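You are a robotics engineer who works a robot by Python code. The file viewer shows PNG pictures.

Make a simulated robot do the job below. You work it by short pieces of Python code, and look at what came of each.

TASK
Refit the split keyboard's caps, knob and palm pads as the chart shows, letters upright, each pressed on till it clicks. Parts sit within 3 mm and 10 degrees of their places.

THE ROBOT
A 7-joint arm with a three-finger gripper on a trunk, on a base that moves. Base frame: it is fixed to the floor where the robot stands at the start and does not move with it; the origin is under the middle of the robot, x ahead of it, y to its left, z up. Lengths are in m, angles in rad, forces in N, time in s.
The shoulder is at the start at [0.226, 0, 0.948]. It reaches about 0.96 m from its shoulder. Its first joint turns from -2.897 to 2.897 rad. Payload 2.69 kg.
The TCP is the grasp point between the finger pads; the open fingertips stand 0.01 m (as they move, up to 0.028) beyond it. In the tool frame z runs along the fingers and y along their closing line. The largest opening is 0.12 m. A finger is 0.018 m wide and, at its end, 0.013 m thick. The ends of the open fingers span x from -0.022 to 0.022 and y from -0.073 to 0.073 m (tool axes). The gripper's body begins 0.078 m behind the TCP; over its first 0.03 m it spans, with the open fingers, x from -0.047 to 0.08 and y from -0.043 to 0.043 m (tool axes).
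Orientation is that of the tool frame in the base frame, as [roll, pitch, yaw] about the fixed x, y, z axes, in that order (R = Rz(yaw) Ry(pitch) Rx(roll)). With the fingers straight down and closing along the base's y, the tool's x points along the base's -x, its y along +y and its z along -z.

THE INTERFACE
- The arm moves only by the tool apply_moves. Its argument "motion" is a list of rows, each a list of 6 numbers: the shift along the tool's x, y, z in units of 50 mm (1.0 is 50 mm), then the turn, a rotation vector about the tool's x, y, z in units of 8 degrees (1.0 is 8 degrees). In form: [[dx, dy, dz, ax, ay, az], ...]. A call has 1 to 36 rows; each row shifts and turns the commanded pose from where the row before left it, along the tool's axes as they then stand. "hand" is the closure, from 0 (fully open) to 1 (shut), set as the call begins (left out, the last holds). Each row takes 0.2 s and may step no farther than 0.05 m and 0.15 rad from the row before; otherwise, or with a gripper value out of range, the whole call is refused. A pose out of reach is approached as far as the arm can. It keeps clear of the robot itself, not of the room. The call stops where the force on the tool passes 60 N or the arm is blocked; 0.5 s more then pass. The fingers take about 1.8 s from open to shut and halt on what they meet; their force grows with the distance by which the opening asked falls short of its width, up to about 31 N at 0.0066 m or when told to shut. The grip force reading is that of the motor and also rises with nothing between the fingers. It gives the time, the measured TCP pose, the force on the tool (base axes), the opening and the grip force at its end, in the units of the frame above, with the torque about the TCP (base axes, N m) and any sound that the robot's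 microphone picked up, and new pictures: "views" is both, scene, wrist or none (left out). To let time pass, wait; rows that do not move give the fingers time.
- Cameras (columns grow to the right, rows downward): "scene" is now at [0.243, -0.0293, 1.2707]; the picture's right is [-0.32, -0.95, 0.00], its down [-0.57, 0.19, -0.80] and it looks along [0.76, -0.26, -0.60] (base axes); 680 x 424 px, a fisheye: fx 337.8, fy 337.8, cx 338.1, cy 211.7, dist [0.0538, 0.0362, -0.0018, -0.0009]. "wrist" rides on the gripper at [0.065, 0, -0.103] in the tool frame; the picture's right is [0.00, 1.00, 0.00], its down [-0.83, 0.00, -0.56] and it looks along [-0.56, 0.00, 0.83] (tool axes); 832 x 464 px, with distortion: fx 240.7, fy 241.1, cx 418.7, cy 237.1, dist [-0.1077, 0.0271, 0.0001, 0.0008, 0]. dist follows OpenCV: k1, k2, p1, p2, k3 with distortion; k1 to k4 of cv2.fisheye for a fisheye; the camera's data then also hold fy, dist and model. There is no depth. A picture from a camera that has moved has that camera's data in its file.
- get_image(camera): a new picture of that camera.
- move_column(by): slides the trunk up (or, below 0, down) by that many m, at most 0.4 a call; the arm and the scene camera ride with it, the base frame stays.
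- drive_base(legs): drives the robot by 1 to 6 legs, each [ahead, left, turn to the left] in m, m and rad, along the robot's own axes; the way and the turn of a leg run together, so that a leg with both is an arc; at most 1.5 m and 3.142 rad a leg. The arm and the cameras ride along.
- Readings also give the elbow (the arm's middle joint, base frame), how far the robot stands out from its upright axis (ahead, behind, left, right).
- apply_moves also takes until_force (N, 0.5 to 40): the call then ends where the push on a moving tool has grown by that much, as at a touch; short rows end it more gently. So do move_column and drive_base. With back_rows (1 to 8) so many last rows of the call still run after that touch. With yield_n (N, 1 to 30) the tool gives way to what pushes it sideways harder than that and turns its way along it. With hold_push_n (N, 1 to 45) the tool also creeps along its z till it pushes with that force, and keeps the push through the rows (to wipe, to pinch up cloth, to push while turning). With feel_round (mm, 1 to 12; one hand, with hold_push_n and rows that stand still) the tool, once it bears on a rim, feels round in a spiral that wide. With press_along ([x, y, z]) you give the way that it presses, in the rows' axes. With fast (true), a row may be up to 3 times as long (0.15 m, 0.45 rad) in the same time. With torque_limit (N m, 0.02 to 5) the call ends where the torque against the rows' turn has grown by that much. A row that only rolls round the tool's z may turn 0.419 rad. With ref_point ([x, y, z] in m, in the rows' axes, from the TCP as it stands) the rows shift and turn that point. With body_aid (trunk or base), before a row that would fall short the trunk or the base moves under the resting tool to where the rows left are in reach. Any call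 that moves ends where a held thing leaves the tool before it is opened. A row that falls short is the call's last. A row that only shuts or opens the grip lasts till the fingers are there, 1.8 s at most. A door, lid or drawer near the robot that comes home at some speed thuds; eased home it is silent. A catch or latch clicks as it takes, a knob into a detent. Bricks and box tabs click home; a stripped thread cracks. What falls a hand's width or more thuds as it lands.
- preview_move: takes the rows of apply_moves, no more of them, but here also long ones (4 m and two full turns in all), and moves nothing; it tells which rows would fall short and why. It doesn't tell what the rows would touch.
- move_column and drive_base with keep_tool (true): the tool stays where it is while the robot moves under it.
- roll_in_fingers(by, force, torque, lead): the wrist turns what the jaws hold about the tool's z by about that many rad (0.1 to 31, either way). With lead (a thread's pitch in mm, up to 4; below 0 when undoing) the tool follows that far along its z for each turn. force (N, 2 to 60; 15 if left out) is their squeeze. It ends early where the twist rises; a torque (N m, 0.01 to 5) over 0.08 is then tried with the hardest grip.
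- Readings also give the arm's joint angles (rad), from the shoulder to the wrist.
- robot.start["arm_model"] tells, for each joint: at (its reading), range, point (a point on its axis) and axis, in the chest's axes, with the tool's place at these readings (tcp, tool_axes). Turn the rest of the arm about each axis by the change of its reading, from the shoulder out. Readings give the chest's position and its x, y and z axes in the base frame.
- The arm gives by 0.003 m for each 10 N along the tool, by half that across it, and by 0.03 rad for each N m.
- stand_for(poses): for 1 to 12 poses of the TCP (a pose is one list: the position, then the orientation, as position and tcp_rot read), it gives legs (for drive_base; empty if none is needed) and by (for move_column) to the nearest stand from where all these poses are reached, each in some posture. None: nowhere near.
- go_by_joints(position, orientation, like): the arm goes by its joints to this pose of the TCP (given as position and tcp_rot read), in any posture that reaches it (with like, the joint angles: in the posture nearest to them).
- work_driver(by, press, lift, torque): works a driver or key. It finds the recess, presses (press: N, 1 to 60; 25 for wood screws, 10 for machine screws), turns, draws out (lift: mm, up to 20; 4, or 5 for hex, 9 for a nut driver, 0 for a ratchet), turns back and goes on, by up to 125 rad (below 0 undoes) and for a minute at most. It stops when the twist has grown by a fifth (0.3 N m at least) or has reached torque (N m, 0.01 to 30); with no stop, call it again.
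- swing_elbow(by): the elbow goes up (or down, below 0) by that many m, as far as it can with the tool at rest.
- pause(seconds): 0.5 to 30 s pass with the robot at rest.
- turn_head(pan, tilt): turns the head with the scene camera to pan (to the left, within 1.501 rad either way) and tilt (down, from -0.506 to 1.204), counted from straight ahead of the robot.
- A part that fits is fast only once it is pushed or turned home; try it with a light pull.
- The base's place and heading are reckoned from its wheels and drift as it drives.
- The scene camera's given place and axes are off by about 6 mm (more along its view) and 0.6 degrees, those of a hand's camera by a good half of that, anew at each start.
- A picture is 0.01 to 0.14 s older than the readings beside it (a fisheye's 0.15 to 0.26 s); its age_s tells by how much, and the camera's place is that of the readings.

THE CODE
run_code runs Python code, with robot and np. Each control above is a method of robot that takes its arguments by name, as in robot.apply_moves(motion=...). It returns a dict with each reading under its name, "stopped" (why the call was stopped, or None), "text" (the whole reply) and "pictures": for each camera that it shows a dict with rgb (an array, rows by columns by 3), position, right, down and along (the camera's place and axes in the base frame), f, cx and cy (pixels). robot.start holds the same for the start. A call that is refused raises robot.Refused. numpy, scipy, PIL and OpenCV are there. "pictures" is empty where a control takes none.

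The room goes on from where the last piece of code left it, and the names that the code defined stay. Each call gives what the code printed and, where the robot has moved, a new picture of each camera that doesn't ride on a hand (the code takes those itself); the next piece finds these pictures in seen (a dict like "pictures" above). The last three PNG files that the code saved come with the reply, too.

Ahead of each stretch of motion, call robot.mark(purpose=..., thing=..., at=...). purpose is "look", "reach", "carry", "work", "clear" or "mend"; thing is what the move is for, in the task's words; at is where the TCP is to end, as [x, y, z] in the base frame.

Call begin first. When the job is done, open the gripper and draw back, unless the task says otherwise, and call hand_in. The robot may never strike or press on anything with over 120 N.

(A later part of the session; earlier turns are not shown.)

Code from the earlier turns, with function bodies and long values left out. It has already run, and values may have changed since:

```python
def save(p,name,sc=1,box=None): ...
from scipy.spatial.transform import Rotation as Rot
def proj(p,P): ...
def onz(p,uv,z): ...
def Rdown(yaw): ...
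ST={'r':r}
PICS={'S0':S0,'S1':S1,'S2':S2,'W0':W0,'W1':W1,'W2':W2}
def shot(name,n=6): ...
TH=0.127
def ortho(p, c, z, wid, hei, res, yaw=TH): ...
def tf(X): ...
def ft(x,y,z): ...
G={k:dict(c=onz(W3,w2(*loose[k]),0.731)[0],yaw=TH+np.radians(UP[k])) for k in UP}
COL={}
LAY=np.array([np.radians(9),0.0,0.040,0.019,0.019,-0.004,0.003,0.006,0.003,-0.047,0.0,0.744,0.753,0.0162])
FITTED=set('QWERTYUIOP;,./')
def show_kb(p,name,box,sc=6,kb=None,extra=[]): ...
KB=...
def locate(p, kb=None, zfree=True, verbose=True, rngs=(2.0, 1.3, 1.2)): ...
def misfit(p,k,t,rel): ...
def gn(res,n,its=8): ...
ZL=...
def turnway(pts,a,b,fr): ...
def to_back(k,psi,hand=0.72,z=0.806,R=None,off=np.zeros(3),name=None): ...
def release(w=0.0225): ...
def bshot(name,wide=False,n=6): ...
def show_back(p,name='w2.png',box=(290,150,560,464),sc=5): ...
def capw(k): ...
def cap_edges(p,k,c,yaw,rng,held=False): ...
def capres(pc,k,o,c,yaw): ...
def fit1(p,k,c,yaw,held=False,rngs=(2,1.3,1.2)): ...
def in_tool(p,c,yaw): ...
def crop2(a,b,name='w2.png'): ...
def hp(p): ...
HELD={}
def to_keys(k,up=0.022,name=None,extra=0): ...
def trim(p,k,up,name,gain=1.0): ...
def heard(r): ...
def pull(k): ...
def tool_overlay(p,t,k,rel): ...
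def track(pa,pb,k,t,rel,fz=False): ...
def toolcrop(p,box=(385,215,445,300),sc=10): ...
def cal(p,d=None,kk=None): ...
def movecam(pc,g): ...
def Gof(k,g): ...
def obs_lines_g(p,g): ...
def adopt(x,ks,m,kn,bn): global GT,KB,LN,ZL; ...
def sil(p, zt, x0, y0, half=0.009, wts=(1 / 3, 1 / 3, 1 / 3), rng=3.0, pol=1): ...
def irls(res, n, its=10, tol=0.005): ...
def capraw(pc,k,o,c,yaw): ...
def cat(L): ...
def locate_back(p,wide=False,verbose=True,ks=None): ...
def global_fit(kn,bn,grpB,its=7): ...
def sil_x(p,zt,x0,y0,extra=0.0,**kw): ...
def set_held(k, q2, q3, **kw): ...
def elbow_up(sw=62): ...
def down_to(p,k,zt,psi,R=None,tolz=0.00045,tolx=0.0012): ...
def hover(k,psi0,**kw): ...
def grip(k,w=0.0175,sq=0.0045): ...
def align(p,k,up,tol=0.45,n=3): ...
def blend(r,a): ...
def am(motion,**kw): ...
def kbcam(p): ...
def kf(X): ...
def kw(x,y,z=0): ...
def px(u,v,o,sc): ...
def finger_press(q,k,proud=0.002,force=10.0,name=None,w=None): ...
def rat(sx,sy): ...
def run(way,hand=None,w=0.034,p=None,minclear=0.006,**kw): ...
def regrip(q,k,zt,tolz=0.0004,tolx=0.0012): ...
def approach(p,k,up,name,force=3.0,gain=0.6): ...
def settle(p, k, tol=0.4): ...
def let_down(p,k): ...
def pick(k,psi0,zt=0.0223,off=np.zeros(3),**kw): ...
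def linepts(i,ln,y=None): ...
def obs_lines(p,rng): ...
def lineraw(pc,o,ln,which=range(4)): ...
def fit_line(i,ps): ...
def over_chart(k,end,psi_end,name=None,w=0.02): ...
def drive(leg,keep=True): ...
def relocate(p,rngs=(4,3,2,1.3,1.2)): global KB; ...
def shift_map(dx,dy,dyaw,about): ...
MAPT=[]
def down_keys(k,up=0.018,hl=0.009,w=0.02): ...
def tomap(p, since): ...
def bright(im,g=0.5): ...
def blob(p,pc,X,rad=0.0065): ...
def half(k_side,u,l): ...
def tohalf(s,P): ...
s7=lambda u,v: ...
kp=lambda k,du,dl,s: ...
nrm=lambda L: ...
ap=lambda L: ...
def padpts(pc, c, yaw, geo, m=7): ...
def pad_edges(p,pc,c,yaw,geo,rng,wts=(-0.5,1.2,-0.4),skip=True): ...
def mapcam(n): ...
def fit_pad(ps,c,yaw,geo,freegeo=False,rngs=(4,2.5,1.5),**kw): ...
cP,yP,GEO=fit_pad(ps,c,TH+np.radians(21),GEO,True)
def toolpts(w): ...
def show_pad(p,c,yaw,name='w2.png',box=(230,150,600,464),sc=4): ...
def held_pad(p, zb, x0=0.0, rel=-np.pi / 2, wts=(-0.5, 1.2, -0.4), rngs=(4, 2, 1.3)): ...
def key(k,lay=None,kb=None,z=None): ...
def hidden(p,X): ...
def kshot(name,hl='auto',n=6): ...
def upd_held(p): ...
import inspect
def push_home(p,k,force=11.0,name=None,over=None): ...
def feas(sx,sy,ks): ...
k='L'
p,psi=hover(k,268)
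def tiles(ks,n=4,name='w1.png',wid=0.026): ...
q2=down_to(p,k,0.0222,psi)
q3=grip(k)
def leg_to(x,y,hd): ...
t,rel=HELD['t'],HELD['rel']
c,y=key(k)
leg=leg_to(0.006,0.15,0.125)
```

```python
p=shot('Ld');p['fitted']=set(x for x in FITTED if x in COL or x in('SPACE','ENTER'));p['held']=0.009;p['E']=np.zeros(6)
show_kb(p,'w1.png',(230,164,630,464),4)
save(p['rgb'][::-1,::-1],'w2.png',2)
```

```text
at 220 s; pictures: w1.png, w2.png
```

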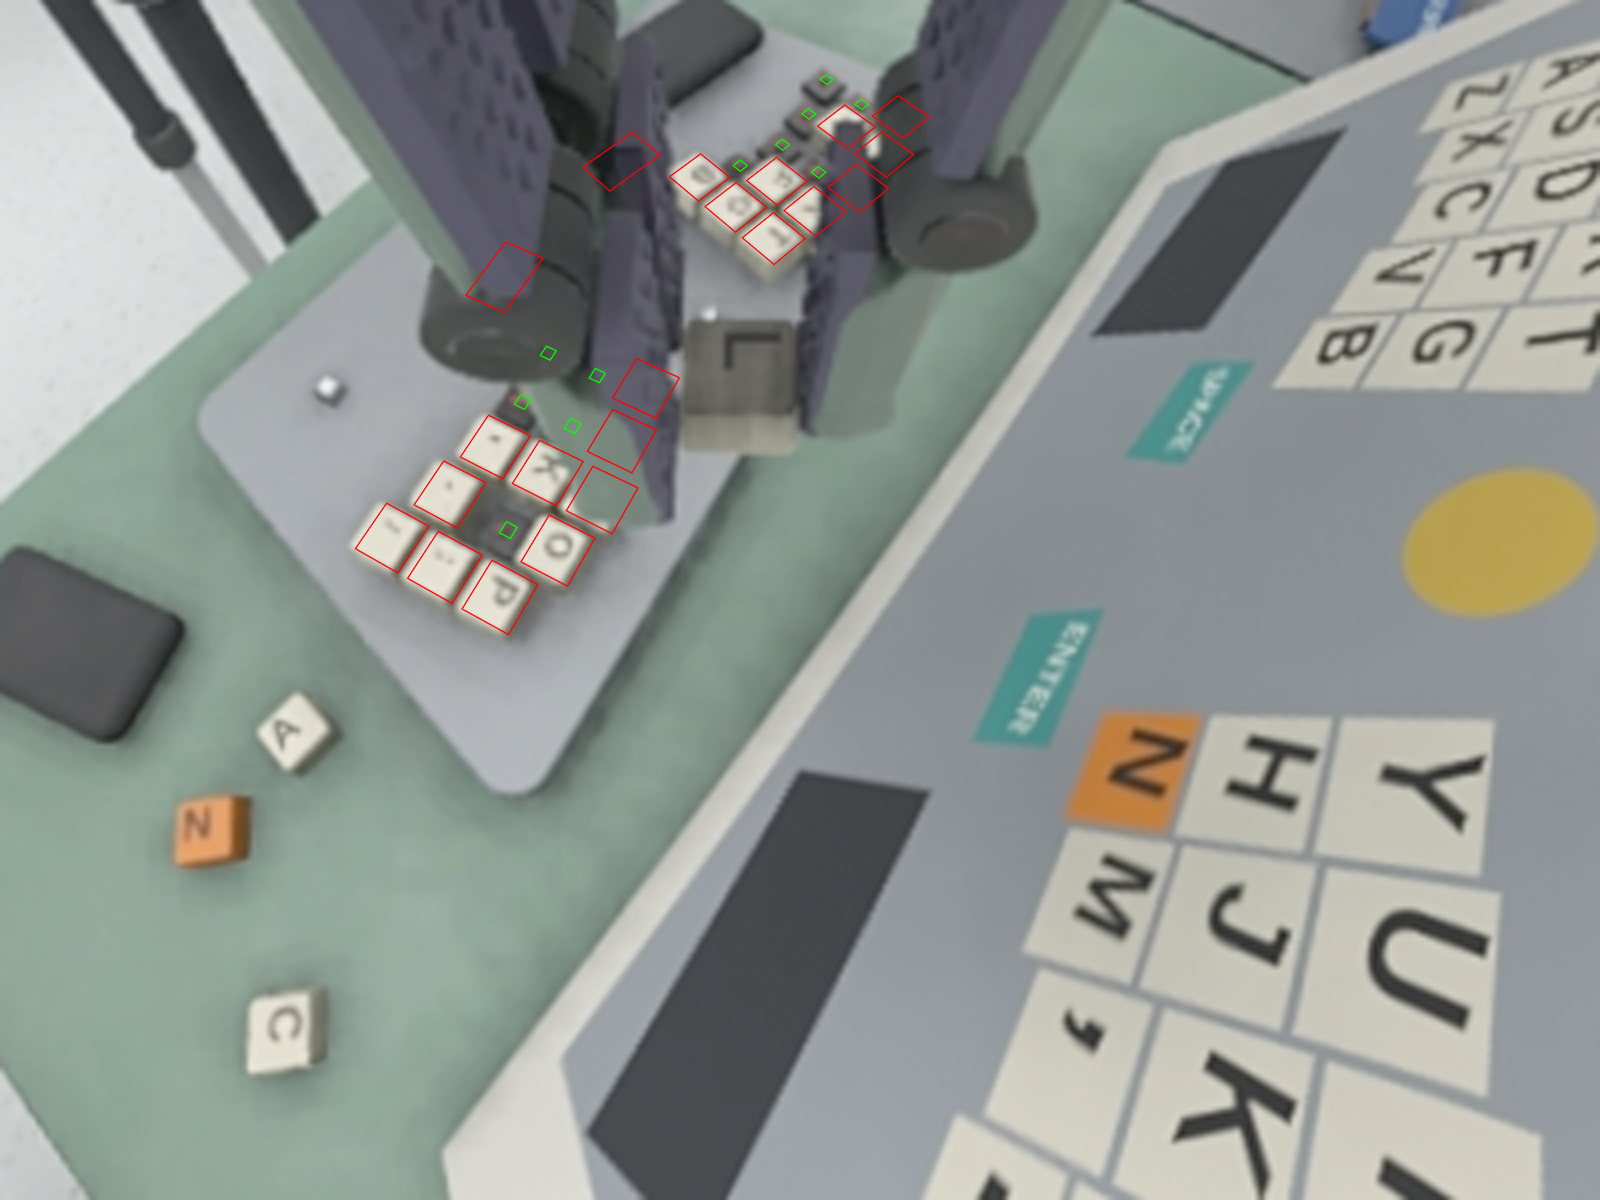

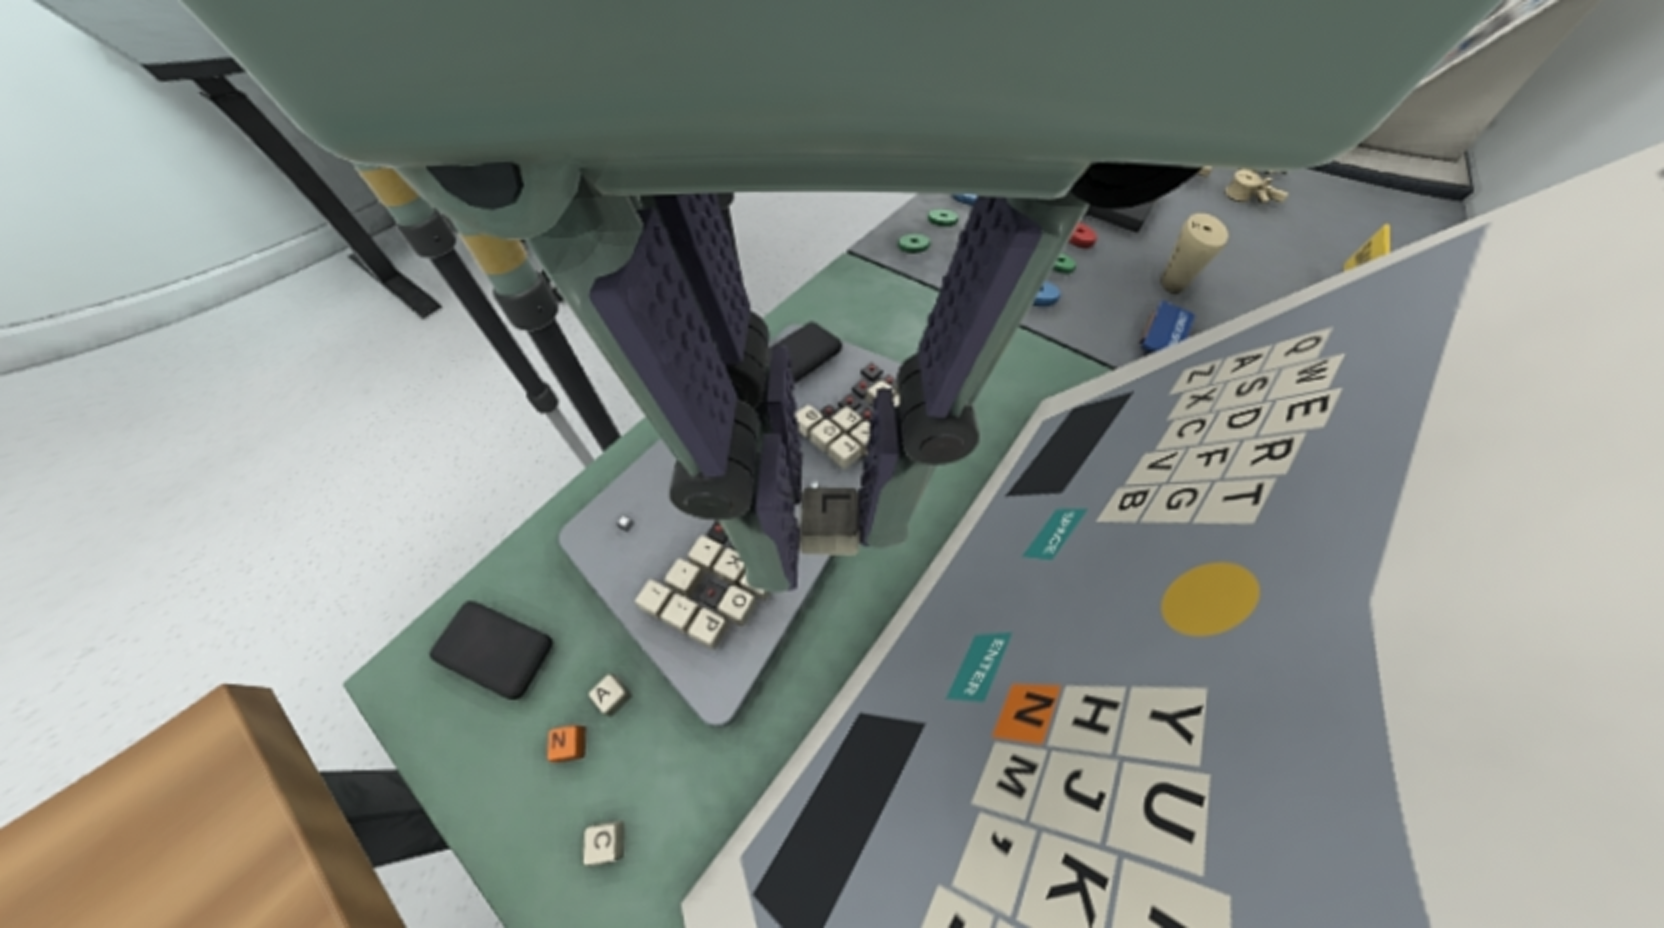

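```python
locate(p,rngs=(3,2,1.3,1.2));pc=cal(p)
FR={}
for kk,(u,v),up in (('A',(298,730),175),('N',(207,830),128),('C',(280,1033),38)):
    uv=np.array([831-(230+u/4-.375),463-(164+v/4-.375)]);c=onz(pc,uv,ZL+p['dz']);c=np.array(c).ravel()
    c,y,st=fit1(p,kk,c,np.radians(up)+TH,rngs=(3,2,1.3,1.2));FR[kk]=dict(c=c,yaw=y);print(kk,tf(c),np.degrees(y-TH),st)
ims=[ortho(pc,FR[kk]['c'],FR[kk]['c'][2],0.03,0.03,0.0001,FR[kk]['yaw'])[0] for kk in FR];save(np.hstack(ims),'w1.png')
uv=np.array([831-491/2,463-648/2]);c=np.array(onz(pc,uv,0.733)).ravel();c[2]=0.7215+p['dz']
cP,yP,_=fit_pad([(p,pc)],c,np.radians(105)+TH,GEO,rngs=(6,4,2.5,1.5));show_pad(p,cP,yP,'w2.png',(190,270,330,380),8)
```

```text
kb shift mm [-1.0271 -1.0639] yaw -0.26 dz 0.93 sd [0.1079 0.0666 0.7074 0.2016] rms 0.38 xcvlTBG./FOKP,;R
A [ 0.4719 -0.1721  0.7342] 176.25209381586555 [(0.15, 0.4), (-0.43, 0.6), (0.93, 0.4), (1.08, 0.0)]
N [ 0.4704 -0.216   0.7342] 136.70676519030505 [(0.07, 1.0), (0.03, 1.0), (0.13, 1.0), (0.12, 1.0)]
C [ 0.5243 -0.2355  0.7342] 44.790808482433484 [(0.29, 1.0), (0.06, 1.0), (0.16, 1.0), (0.06, 1.0)]
  pad [ 0.3887 -0.2108  0.7224] 106.51 [42.0793 71.9706 15.8815  6.8097] sd [0.1584 0.1314 0.7604 0.001  0.001  0.001  0.001 ] rms 0.19 [28]
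at 220 s; pictures: w1.png, w2.png
```

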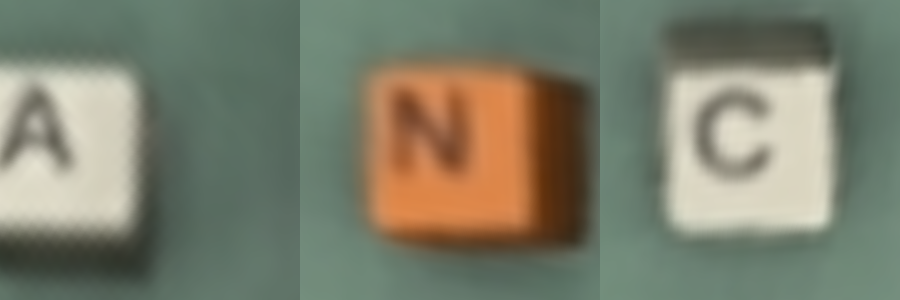

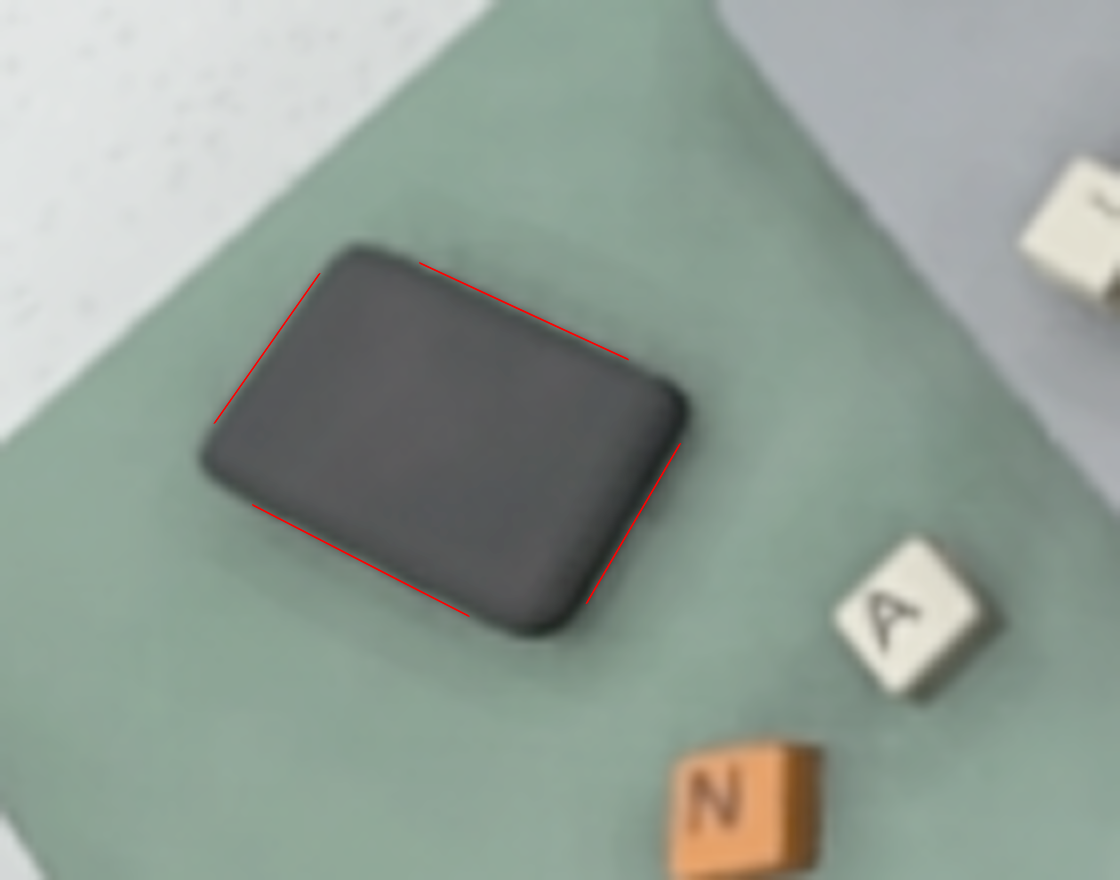

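```python
c=FR['A']['c']+0.0075*np.array([-np.sin(FR['A']['yaw']),np.cos(FR['A']['yaw']),0]);c,y,st=fit1(p,'A',c,FR['A']['yaw'],rngs=(3,2,1.3,1.2));FR['A']=dict(c=c,yaw=y);print(tf(c),np.degrees(y-TH),st)
FR['padR']=dict(c=cP,yaw=yP)
def to_kf(p,c,yaw):
    kb=p['kb'];return Rot.from_euler('z',-kb[2]).as_matrix()@(c-np.r_[kb[:2],LAY[12]+p['dz']]),yaw-kb[2]
FK={kk:to_kf(p,v['c'],v['yaw']) for kk,v in FR.items()};print(FK)
p=down_keys(k,0.018);relocate(p);upd_held(p);misfit(p,k,HELD['t'],HELD['rel']);print(KB,MAPT[-1])
show_kb(p,'w1.png',(250,130,600,464),4)
```

```text
[ 0.4718 -0.172   0.7342] 176.90094380496478 [(0.18, 0.4), (-0.48, 0.6), (0.93, 0.4), (1.12, 0.0)]
{'A': (array([-0.0012, -0.17  , -0.024 ]), np.float64(3.1029650775341064)), 'N': (array([-0.002 , -0.2141, -0.024 ]), np.float64(2.401444320573601)), 'C': (array([ 0.0522, -0.2327, -0.024 ]), np.float64(0.7972082409006742)), 'padR': (array([-0.0838, -0.2101, -0.0357]), np.float64(1.8744181863007858))}
  rows 6 {'chart': 0.082, 'wall': 0.35, 'gusset': 0.123, 'printer': 0.307} 
  t 221.3 err [ 0.0031 -2.6898  3.7415] F [-0.9, -0.2, -0.2] w 0.0175 18.0 q [-0.365, 1.761, 1.662, 2.3, 1.492, 1.377, -0.517]
  kb shift mm [-1.3858 -0.2198] yaw -0.15 dz 1.36 sd [0.1478 0.0989 1.437  0.2024] rms 0.86 hjKUP/;Y
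  kb shift mm [0.0001 0.    ] yaw -0.00 dz 1.36 sd [0.1475 0.0988 1.4353 0.2025] rms 0.86 hjKUP/;Y
  held at [-0.1629  0.3222 21.5202] rel -90.0 ncc 0.94
  cap off: tool x 1.85 y -1.52, above seat 21.20 mm, yaw 0.12 deg, tilt [ 0.1572 -0.0294]
[ 0.8039 -0.2665  0.1134] (np.float64(-0.0013792290287250042), np.float64(-0.00021785236354593396), np.float64(-0.0027190590781218105), array([ 0.8053, -0.2663,  0.    ]))
at 221 s; pictures: scene, w1.png
```

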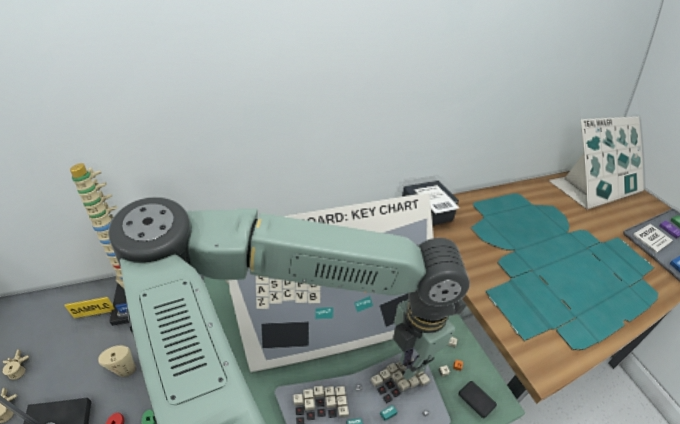

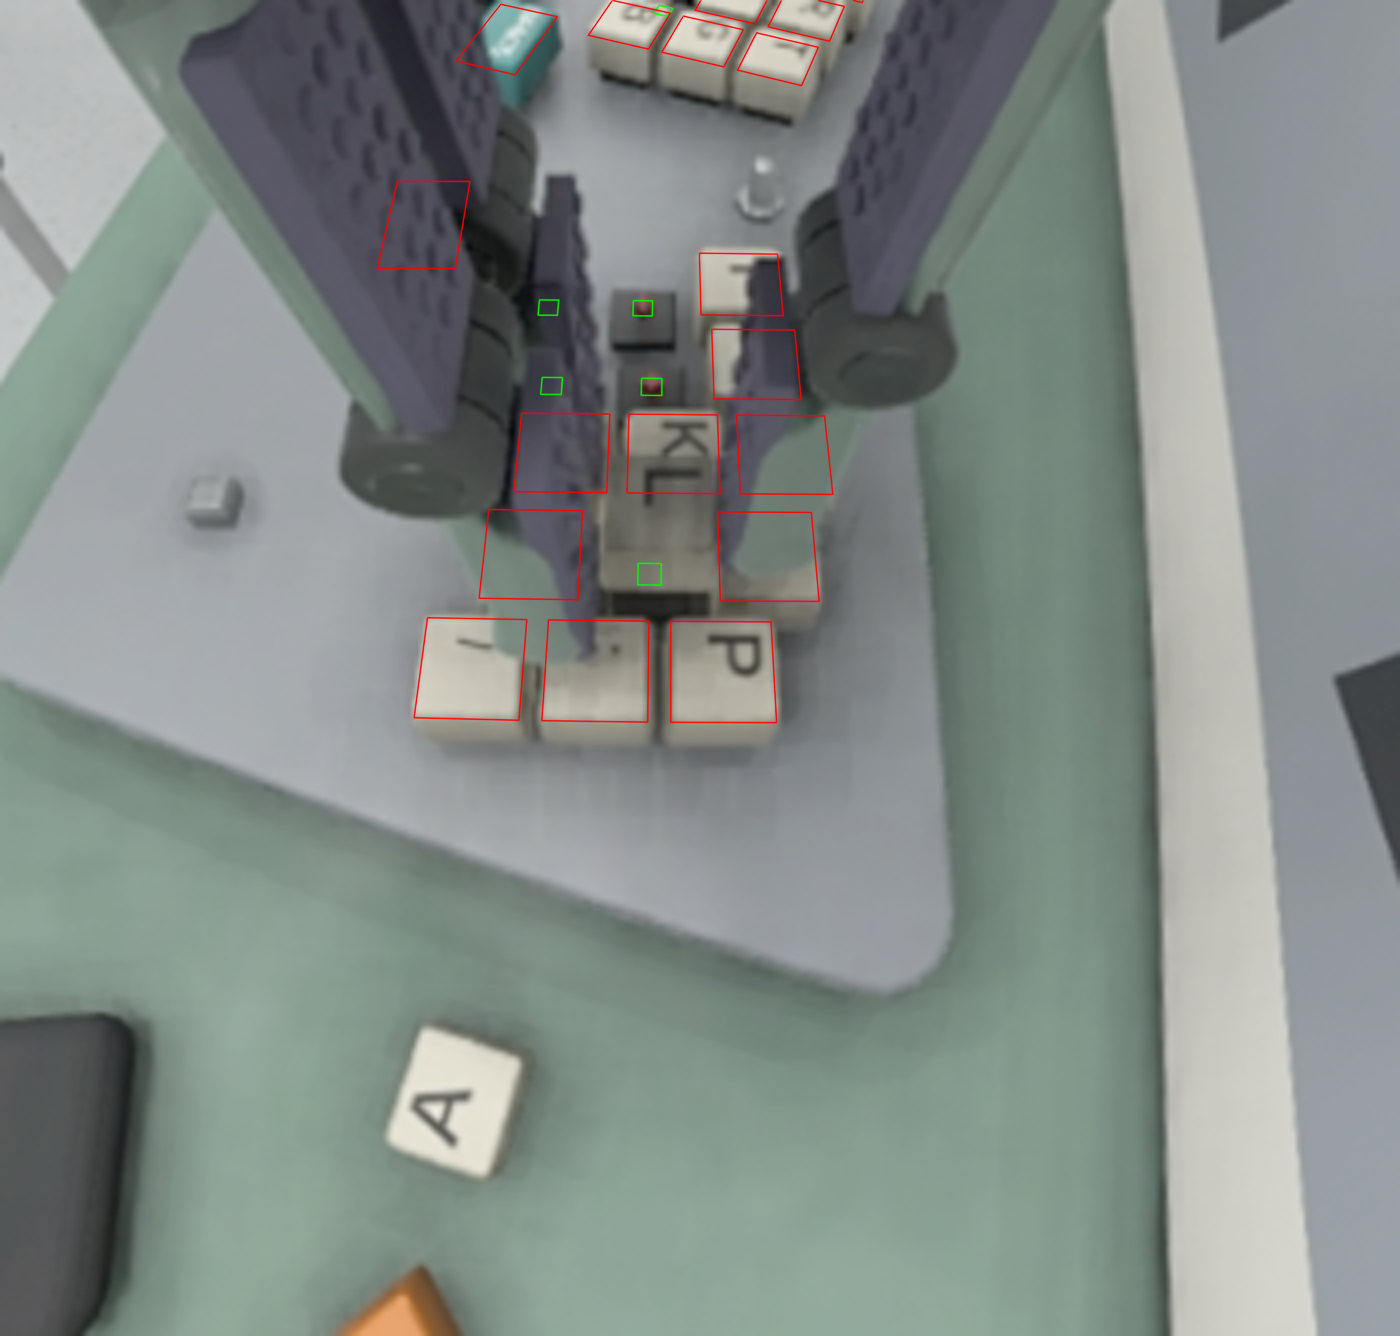

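```python
pL4=p
p=approach(p,k,0.0068,k+'5');p=settle(p,k,0.5)
save(p['rgb'][::-1,::-1],'w1.png',6,(320,170,520,340))
pc=cal(pL4);c=np.array(onz(pc,np.array([831-(250+457/4-.375),463-(130+1100/4-.375)]),ZL+pL4['dz'])).ravel();print(tf(c));y=np.radians(177)+TH
for rg in (3,2,1.3):
    c,y,st=fit1(pL4,'A',c,y,rngs=(rg,));print(tf(c),np.degrees(y-TH),st)
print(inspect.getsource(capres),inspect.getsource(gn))
```

```text
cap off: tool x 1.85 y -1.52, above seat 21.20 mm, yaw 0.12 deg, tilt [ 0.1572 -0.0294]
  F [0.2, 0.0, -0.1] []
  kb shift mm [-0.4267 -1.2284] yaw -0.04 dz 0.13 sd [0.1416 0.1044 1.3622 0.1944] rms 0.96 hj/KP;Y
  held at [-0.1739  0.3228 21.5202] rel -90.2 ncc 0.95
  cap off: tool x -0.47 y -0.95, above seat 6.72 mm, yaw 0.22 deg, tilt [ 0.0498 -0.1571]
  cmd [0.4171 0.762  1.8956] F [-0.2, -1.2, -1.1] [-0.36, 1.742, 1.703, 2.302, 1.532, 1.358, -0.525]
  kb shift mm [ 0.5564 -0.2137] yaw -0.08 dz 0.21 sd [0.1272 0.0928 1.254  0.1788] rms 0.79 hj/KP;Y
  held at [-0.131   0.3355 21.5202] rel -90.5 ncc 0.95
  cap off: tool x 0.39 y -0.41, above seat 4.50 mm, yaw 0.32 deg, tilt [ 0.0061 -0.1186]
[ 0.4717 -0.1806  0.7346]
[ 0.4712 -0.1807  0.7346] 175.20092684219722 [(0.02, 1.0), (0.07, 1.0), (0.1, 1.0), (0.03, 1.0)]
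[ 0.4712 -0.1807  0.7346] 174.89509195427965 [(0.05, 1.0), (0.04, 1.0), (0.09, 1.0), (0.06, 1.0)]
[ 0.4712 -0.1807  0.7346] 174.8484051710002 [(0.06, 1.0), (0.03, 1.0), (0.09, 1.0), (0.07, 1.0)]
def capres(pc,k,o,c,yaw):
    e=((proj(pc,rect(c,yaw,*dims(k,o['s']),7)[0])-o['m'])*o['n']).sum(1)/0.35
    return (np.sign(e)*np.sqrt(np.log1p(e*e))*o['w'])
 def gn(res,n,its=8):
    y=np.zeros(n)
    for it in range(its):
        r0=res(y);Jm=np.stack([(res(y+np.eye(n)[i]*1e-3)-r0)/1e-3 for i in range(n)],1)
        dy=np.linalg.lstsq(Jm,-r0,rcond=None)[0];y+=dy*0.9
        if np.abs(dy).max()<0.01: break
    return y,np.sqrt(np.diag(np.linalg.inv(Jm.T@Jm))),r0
at 223 s; pictures: scene, w1.png
```

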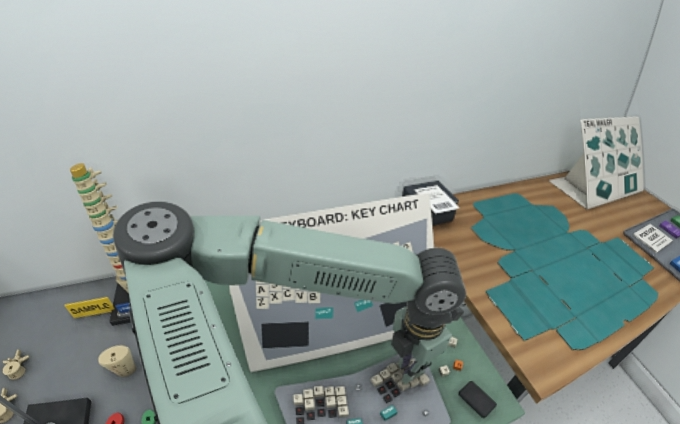

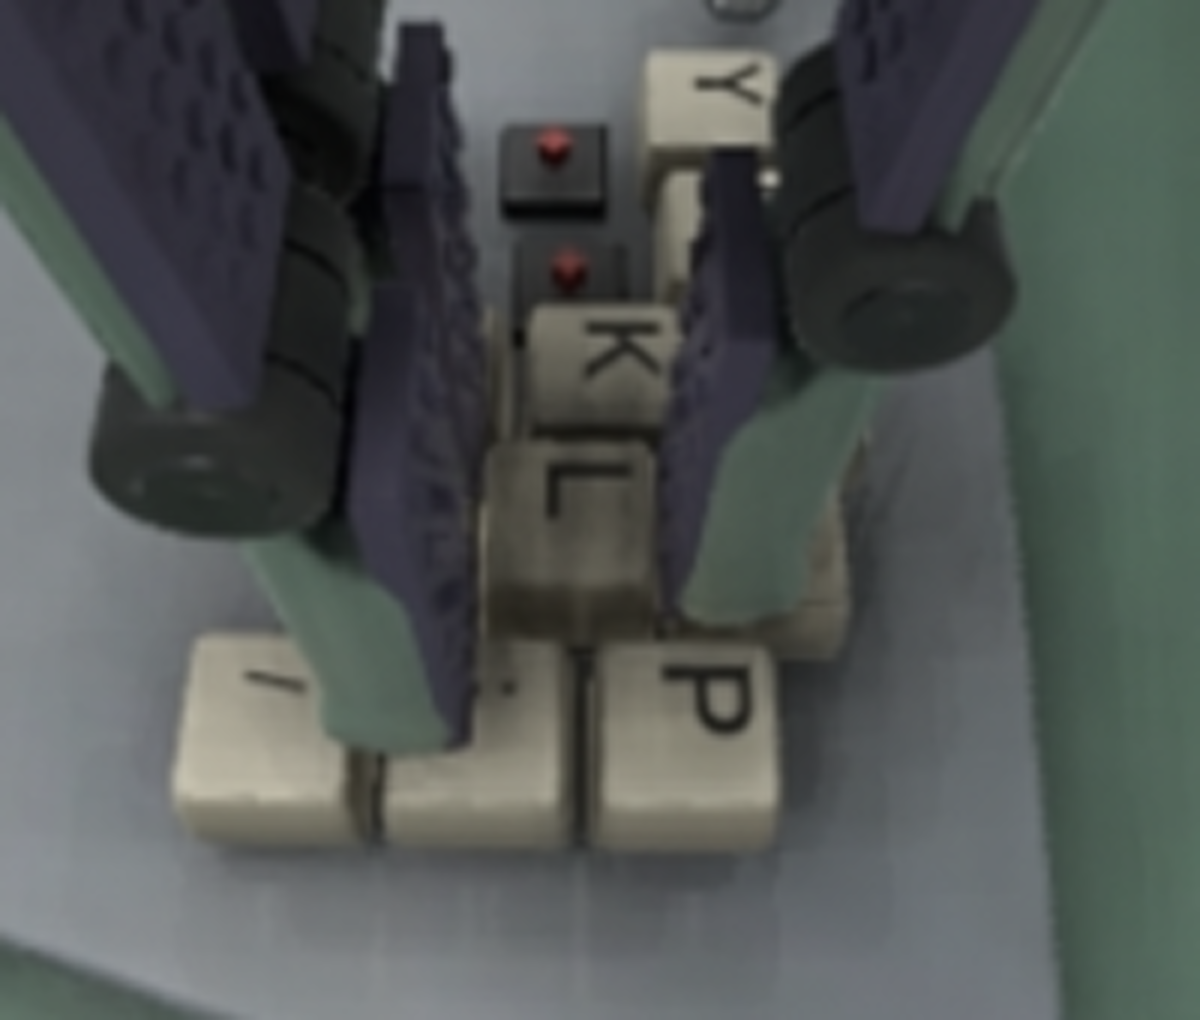

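```python
FK['A']=to_kf(pL4,c,y)
q,ok=let_down(p,k);print(ok)
if ok:
    p,ok=finger_press(q,k);print(ok);save(p['rgb'][::-1,::-1],'w1.png',5,(300,150,540,360))
```

```text
kb shift mm [-1.1747 -1.3255] yaw 0.05 dz 0.39 sd [0.136  0.102  1.3522 0.1727] rms 0.78 hjU/KP,;Y
  if resting 1.8 proud: off [ 0.5764 -0.1272] turned 0.6 ncc 0.92
True
  >>> heard: snap
STOPPED stopped in row 10: the force on the tool changed by as much as was asked; the commanded pose now lies on the row's line, as far along as the tool got
  F [-0.1, 0.6, 1.0] [0.03, -0.01, -0.02] ['heard: snap', 'stopped in row 10:']
  kb shift mm [-0.2811 -1.2626] yaw -0.16 dz -0.09 sd [0.1243 0.0903 1.1988 0.1805] rms 0.94 hnm./OP,;
  tip over seat [-0.3595 -0.6212  0.116 ]
True
at 227 s; pictures: scene, w2.png, w1.png
```

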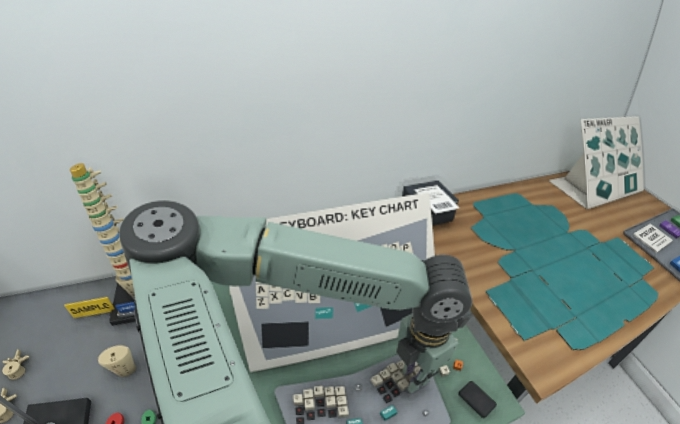

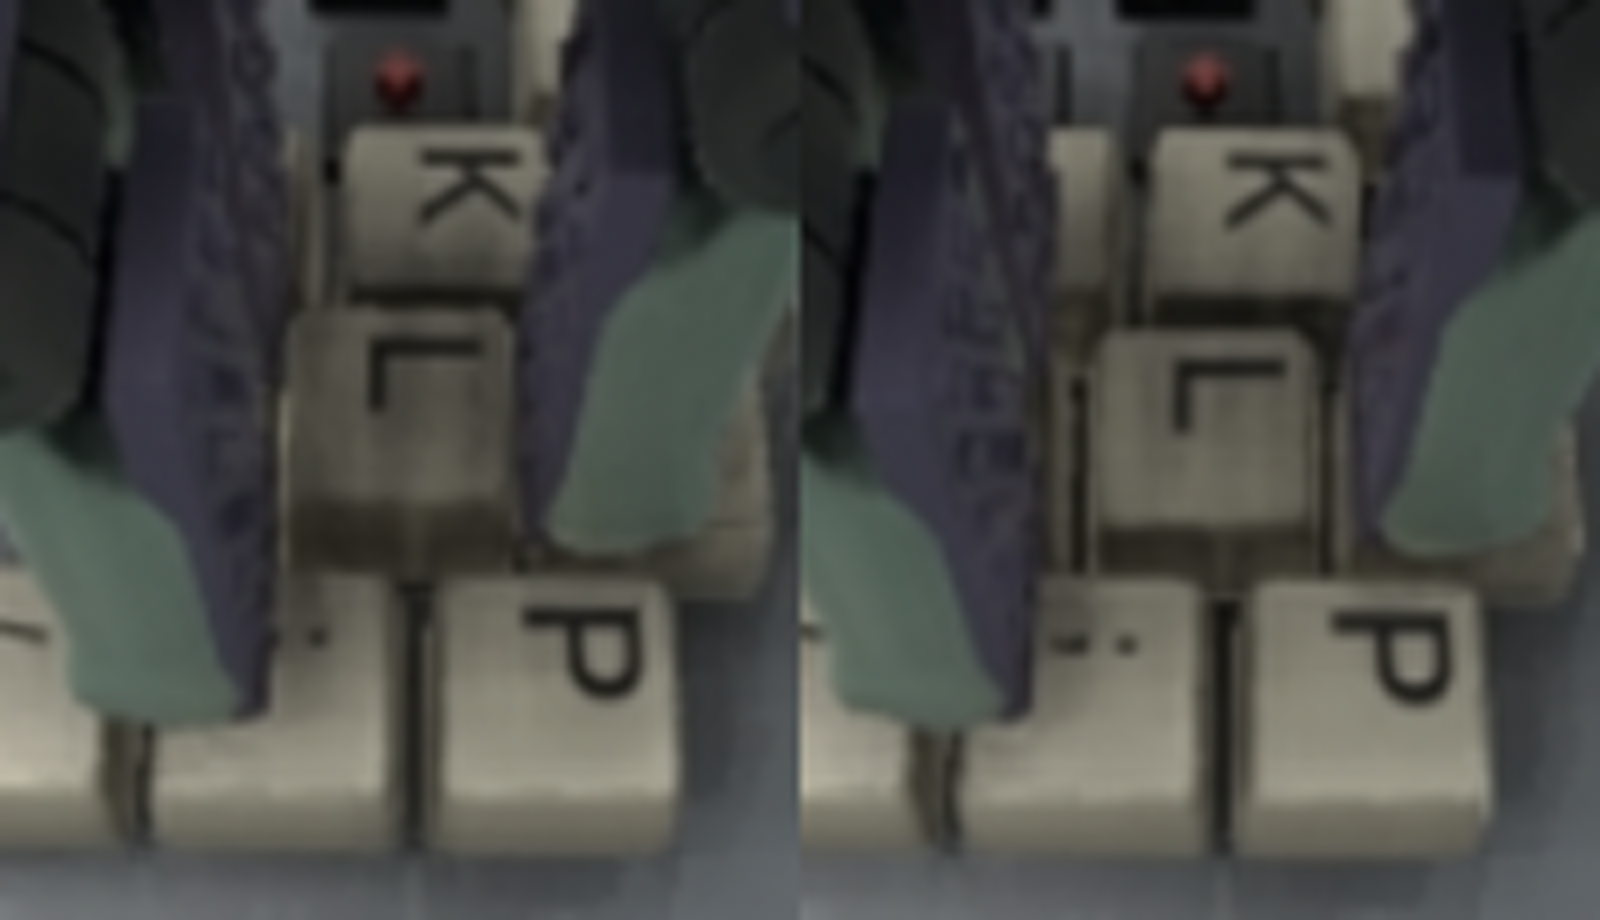

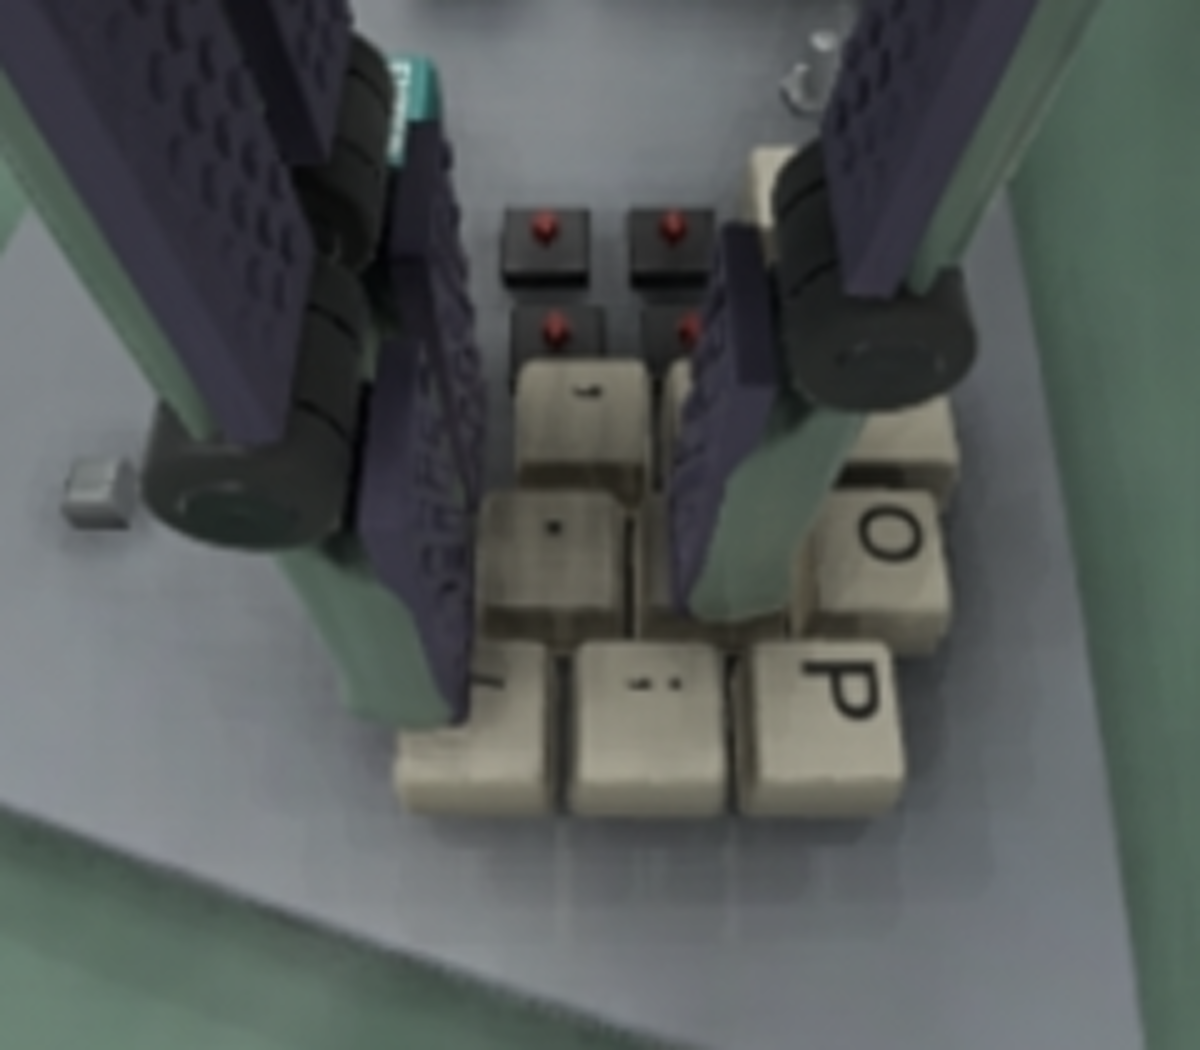

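```python
k='J';p,psi=hover(k,90);print(psi);show_back(p,box=(250,120,590,464),sc=4)
```

```text
rows 22 {'chart': 0.027, 'wall': 0.079, 'gusset': 0.076, 'printer': 0.339} 
  t 232.4 err [ 2.3339  1.3948 -0.7   ] F [1.0, -0.3, -0.8] w 0.0259 0.1 q [-0.789, 1.611, 1.606, 1.398, 1.52, 1.546, 0.956]
  tf tcp [0.8259 0.2027 0.8053] elbow [0.5122 0.3809 1.0501] wrist [0.8267 0.2025 1.0417] forearm axis to chart edge 0.081
  elbow up 0.168 swivel 58.0  []
  back corr [-1.7  2.4 -0.8 -0.6  1.4  5.1] sd [0.1  0.11 0.17] rms 1.26 HJMVX [8, 12, 0, 0]
  cap in tool (array([0.0028, 0.0019, 0.0732]), np.float64(-1.578440544300304))
89.95229033312326
at 234 s; pictures: scene, w2.png
```

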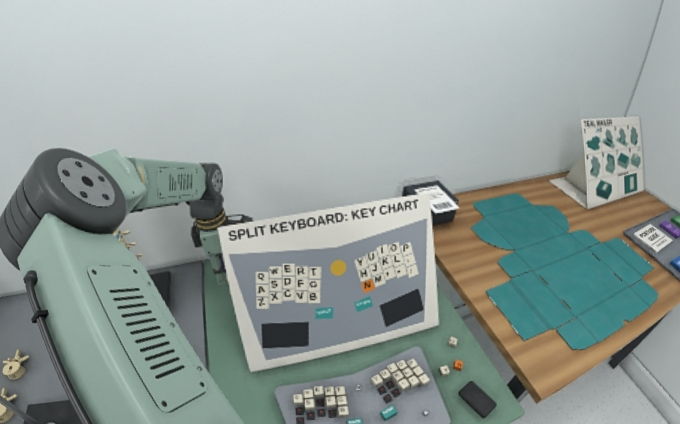

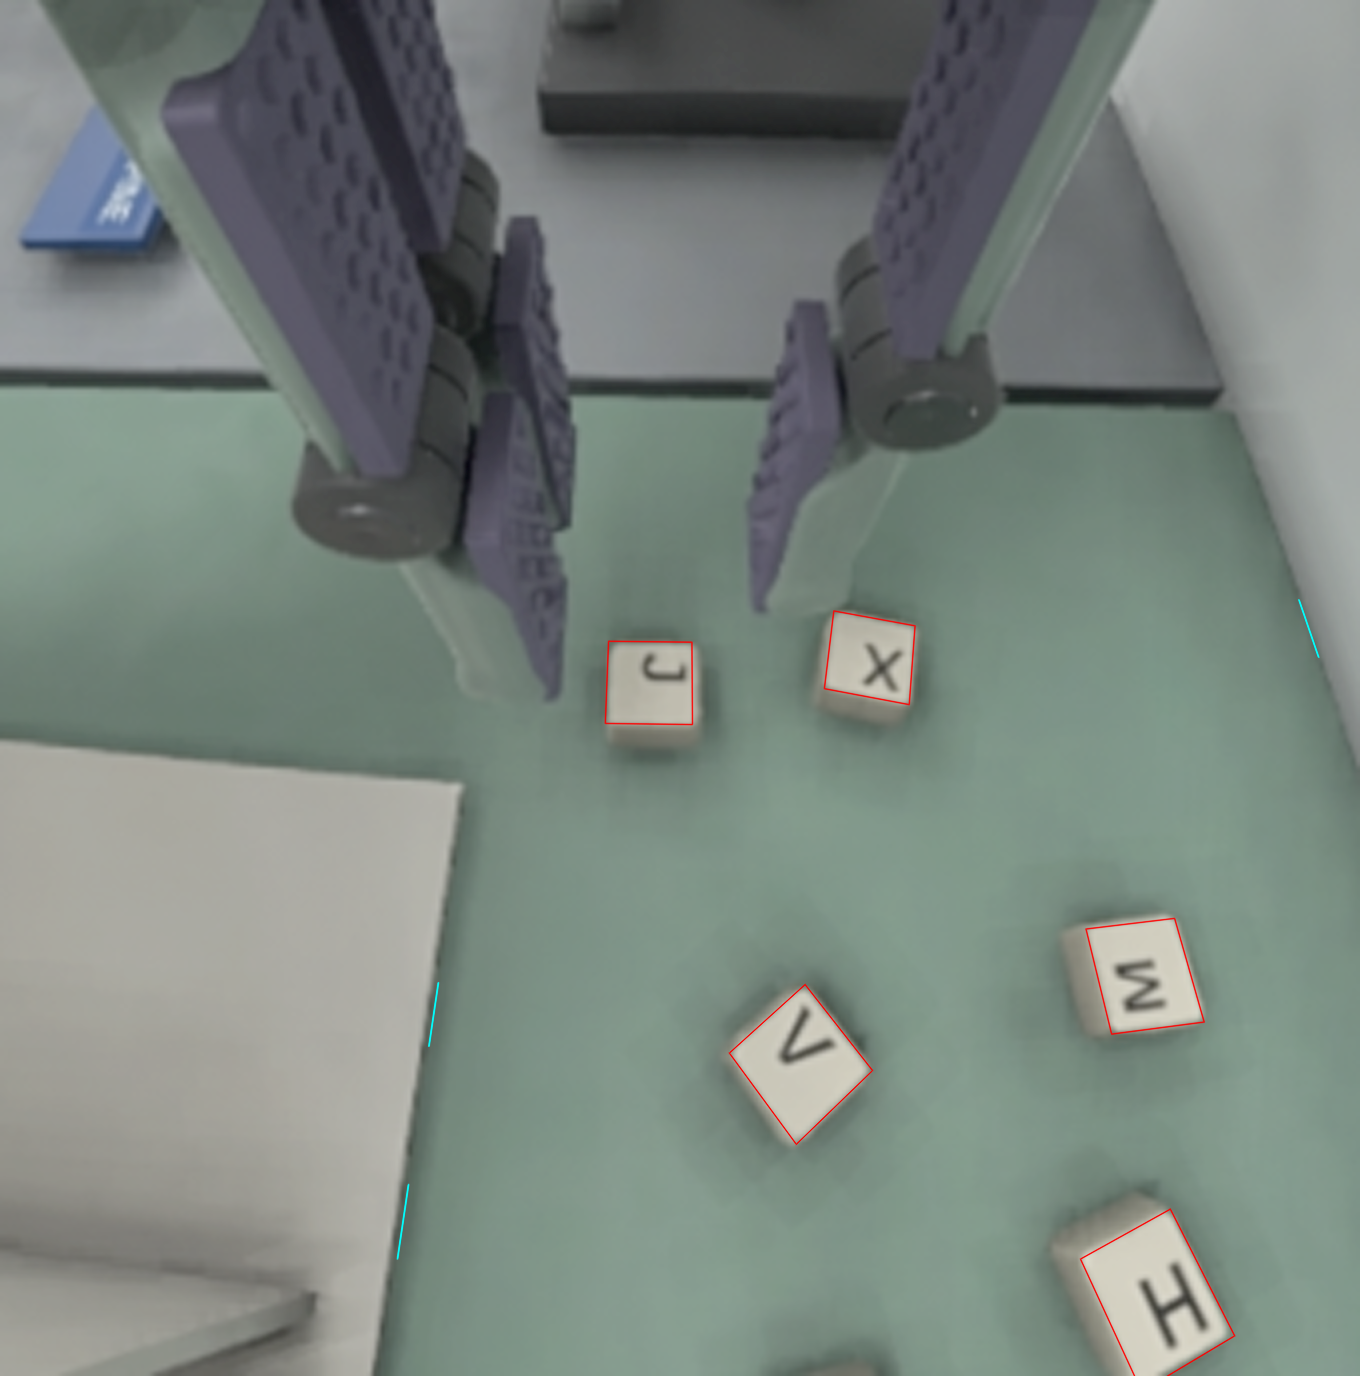

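```python
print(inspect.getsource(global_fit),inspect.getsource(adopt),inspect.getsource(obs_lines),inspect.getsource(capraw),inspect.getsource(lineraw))
for kk in 'JXVMH':
    c,y,st=fit1(p,kk,G[kk]['c'],G[kk]['yaw']);print(kk,(tf(c)-tf(G[kk]['c']))*1e3,np.degrees(y-G[kk]['yaw']),st)
```

```text
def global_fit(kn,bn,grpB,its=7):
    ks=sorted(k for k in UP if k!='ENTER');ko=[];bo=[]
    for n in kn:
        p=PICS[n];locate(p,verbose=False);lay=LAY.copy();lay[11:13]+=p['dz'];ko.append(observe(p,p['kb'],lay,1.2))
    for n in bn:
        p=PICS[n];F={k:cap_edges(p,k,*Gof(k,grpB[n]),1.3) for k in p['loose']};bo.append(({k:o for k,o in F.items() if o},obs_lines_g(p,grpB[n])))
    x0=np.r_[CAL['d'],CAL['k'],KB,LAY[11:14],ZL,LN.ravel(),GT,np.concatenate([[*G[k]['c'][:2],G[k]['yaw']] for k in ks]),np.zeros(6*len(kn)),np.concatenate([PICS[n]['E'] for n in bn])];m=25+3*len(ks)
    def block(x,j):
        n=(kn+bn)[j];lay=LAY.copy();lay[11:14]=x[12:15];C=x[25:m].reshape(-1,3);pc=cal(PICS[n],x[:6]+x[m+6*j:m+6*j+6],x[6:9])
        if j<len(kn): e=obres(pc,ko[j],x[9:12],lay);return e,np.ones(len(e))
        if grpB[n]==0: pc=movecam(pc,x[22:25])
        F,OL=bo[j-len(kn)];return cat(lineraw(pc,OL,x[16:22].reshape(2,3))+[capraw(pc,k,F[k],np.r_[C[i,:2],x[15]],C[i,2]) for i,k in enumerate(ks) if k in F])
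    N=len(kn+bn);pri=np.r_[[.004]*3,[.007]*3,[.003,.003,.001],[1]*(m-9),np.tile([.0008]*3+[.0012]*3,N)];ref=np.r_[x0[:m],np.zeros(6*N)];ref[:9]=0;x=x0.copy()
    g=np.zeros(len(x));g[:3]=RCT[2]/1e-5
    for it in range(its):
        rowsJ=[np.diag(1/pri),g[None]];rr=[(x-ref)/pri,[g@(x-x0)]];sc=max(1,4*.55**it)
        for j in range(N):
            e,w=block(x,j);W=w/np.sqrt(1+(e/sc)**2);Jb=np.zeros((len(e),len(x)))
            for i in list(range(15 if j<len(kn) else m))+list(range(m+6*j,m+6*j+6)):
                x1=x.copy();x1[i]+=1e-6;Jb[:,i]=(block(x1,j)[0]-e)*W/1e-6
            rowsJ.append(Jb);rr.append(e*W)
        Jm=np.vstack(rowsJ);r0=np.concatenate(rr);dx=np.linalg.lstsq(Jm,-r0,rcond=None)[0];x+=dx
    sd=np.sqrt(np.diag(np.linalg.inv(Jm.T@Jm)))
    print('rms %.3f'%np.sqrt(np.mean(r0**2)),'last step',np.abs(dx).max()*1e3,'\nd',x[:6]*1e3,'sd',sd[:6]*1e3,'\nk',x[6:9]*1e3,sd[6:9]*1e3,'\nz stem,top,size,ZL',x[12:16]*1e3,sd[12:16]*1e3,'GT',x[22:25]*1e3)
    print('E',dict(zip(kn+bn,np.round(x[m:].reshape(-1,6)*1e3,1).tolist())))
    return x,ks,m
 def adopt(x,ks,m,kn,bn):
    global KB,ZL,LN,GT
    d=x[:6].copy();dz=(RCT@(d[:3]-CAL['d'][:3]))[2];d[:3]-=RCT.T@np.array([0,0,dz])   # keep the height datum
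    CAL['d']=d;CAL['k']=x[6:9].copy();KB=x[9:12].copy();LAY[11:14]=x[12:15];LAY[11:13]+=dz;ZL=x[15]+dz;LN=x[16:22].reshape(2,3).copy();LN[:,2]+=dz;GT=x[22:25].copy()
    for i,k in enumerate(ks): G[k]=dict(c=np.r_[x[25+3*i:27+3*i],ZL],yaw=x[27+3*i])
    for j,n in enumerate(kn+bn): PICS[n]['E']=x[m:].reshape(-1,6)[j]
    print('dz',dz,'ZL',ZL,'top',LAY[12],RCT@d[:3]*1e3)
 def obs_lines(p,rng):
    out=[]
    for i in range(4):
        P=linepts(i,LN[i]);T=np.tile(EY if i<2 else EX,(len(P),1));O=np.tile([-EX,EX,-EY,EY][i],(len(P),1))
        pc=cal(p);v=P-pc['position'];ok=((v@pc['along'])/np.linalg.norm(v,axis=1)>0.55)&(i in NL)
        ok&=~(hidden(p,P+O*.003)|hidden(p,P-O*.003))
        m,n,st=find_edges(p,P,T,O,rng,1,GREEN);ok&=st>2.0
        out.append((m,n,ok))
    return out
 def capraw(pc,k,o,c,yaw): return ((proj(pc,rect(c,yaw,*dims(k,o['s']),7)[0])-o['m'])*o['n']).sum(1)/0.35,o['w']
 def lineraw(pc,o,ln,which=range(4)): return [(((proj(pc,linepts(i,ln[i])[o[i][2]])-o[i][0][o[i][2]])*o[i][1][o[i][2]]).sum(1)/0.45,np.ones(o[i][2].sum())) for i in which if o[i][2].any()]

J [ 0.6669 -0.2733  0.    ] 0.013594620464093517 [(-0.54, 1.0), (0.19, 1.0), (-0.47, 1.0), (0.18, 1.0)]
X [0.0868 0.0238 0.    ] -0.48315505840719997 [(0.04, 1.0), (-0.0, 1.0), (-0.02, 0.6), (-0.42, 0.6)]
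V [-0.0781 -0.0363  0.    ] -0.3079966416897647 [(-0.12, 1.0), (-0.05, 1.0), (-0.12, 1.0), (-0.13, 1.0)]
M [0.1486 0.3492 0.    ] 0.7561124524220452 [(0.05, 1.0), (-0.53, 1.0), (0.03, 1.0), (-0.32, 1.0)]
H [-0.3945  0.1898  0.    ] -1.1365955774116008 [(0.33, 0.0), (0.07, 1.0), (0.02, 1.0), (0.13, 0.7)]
at 234 s; pictures: none, as the robot has not moved
```

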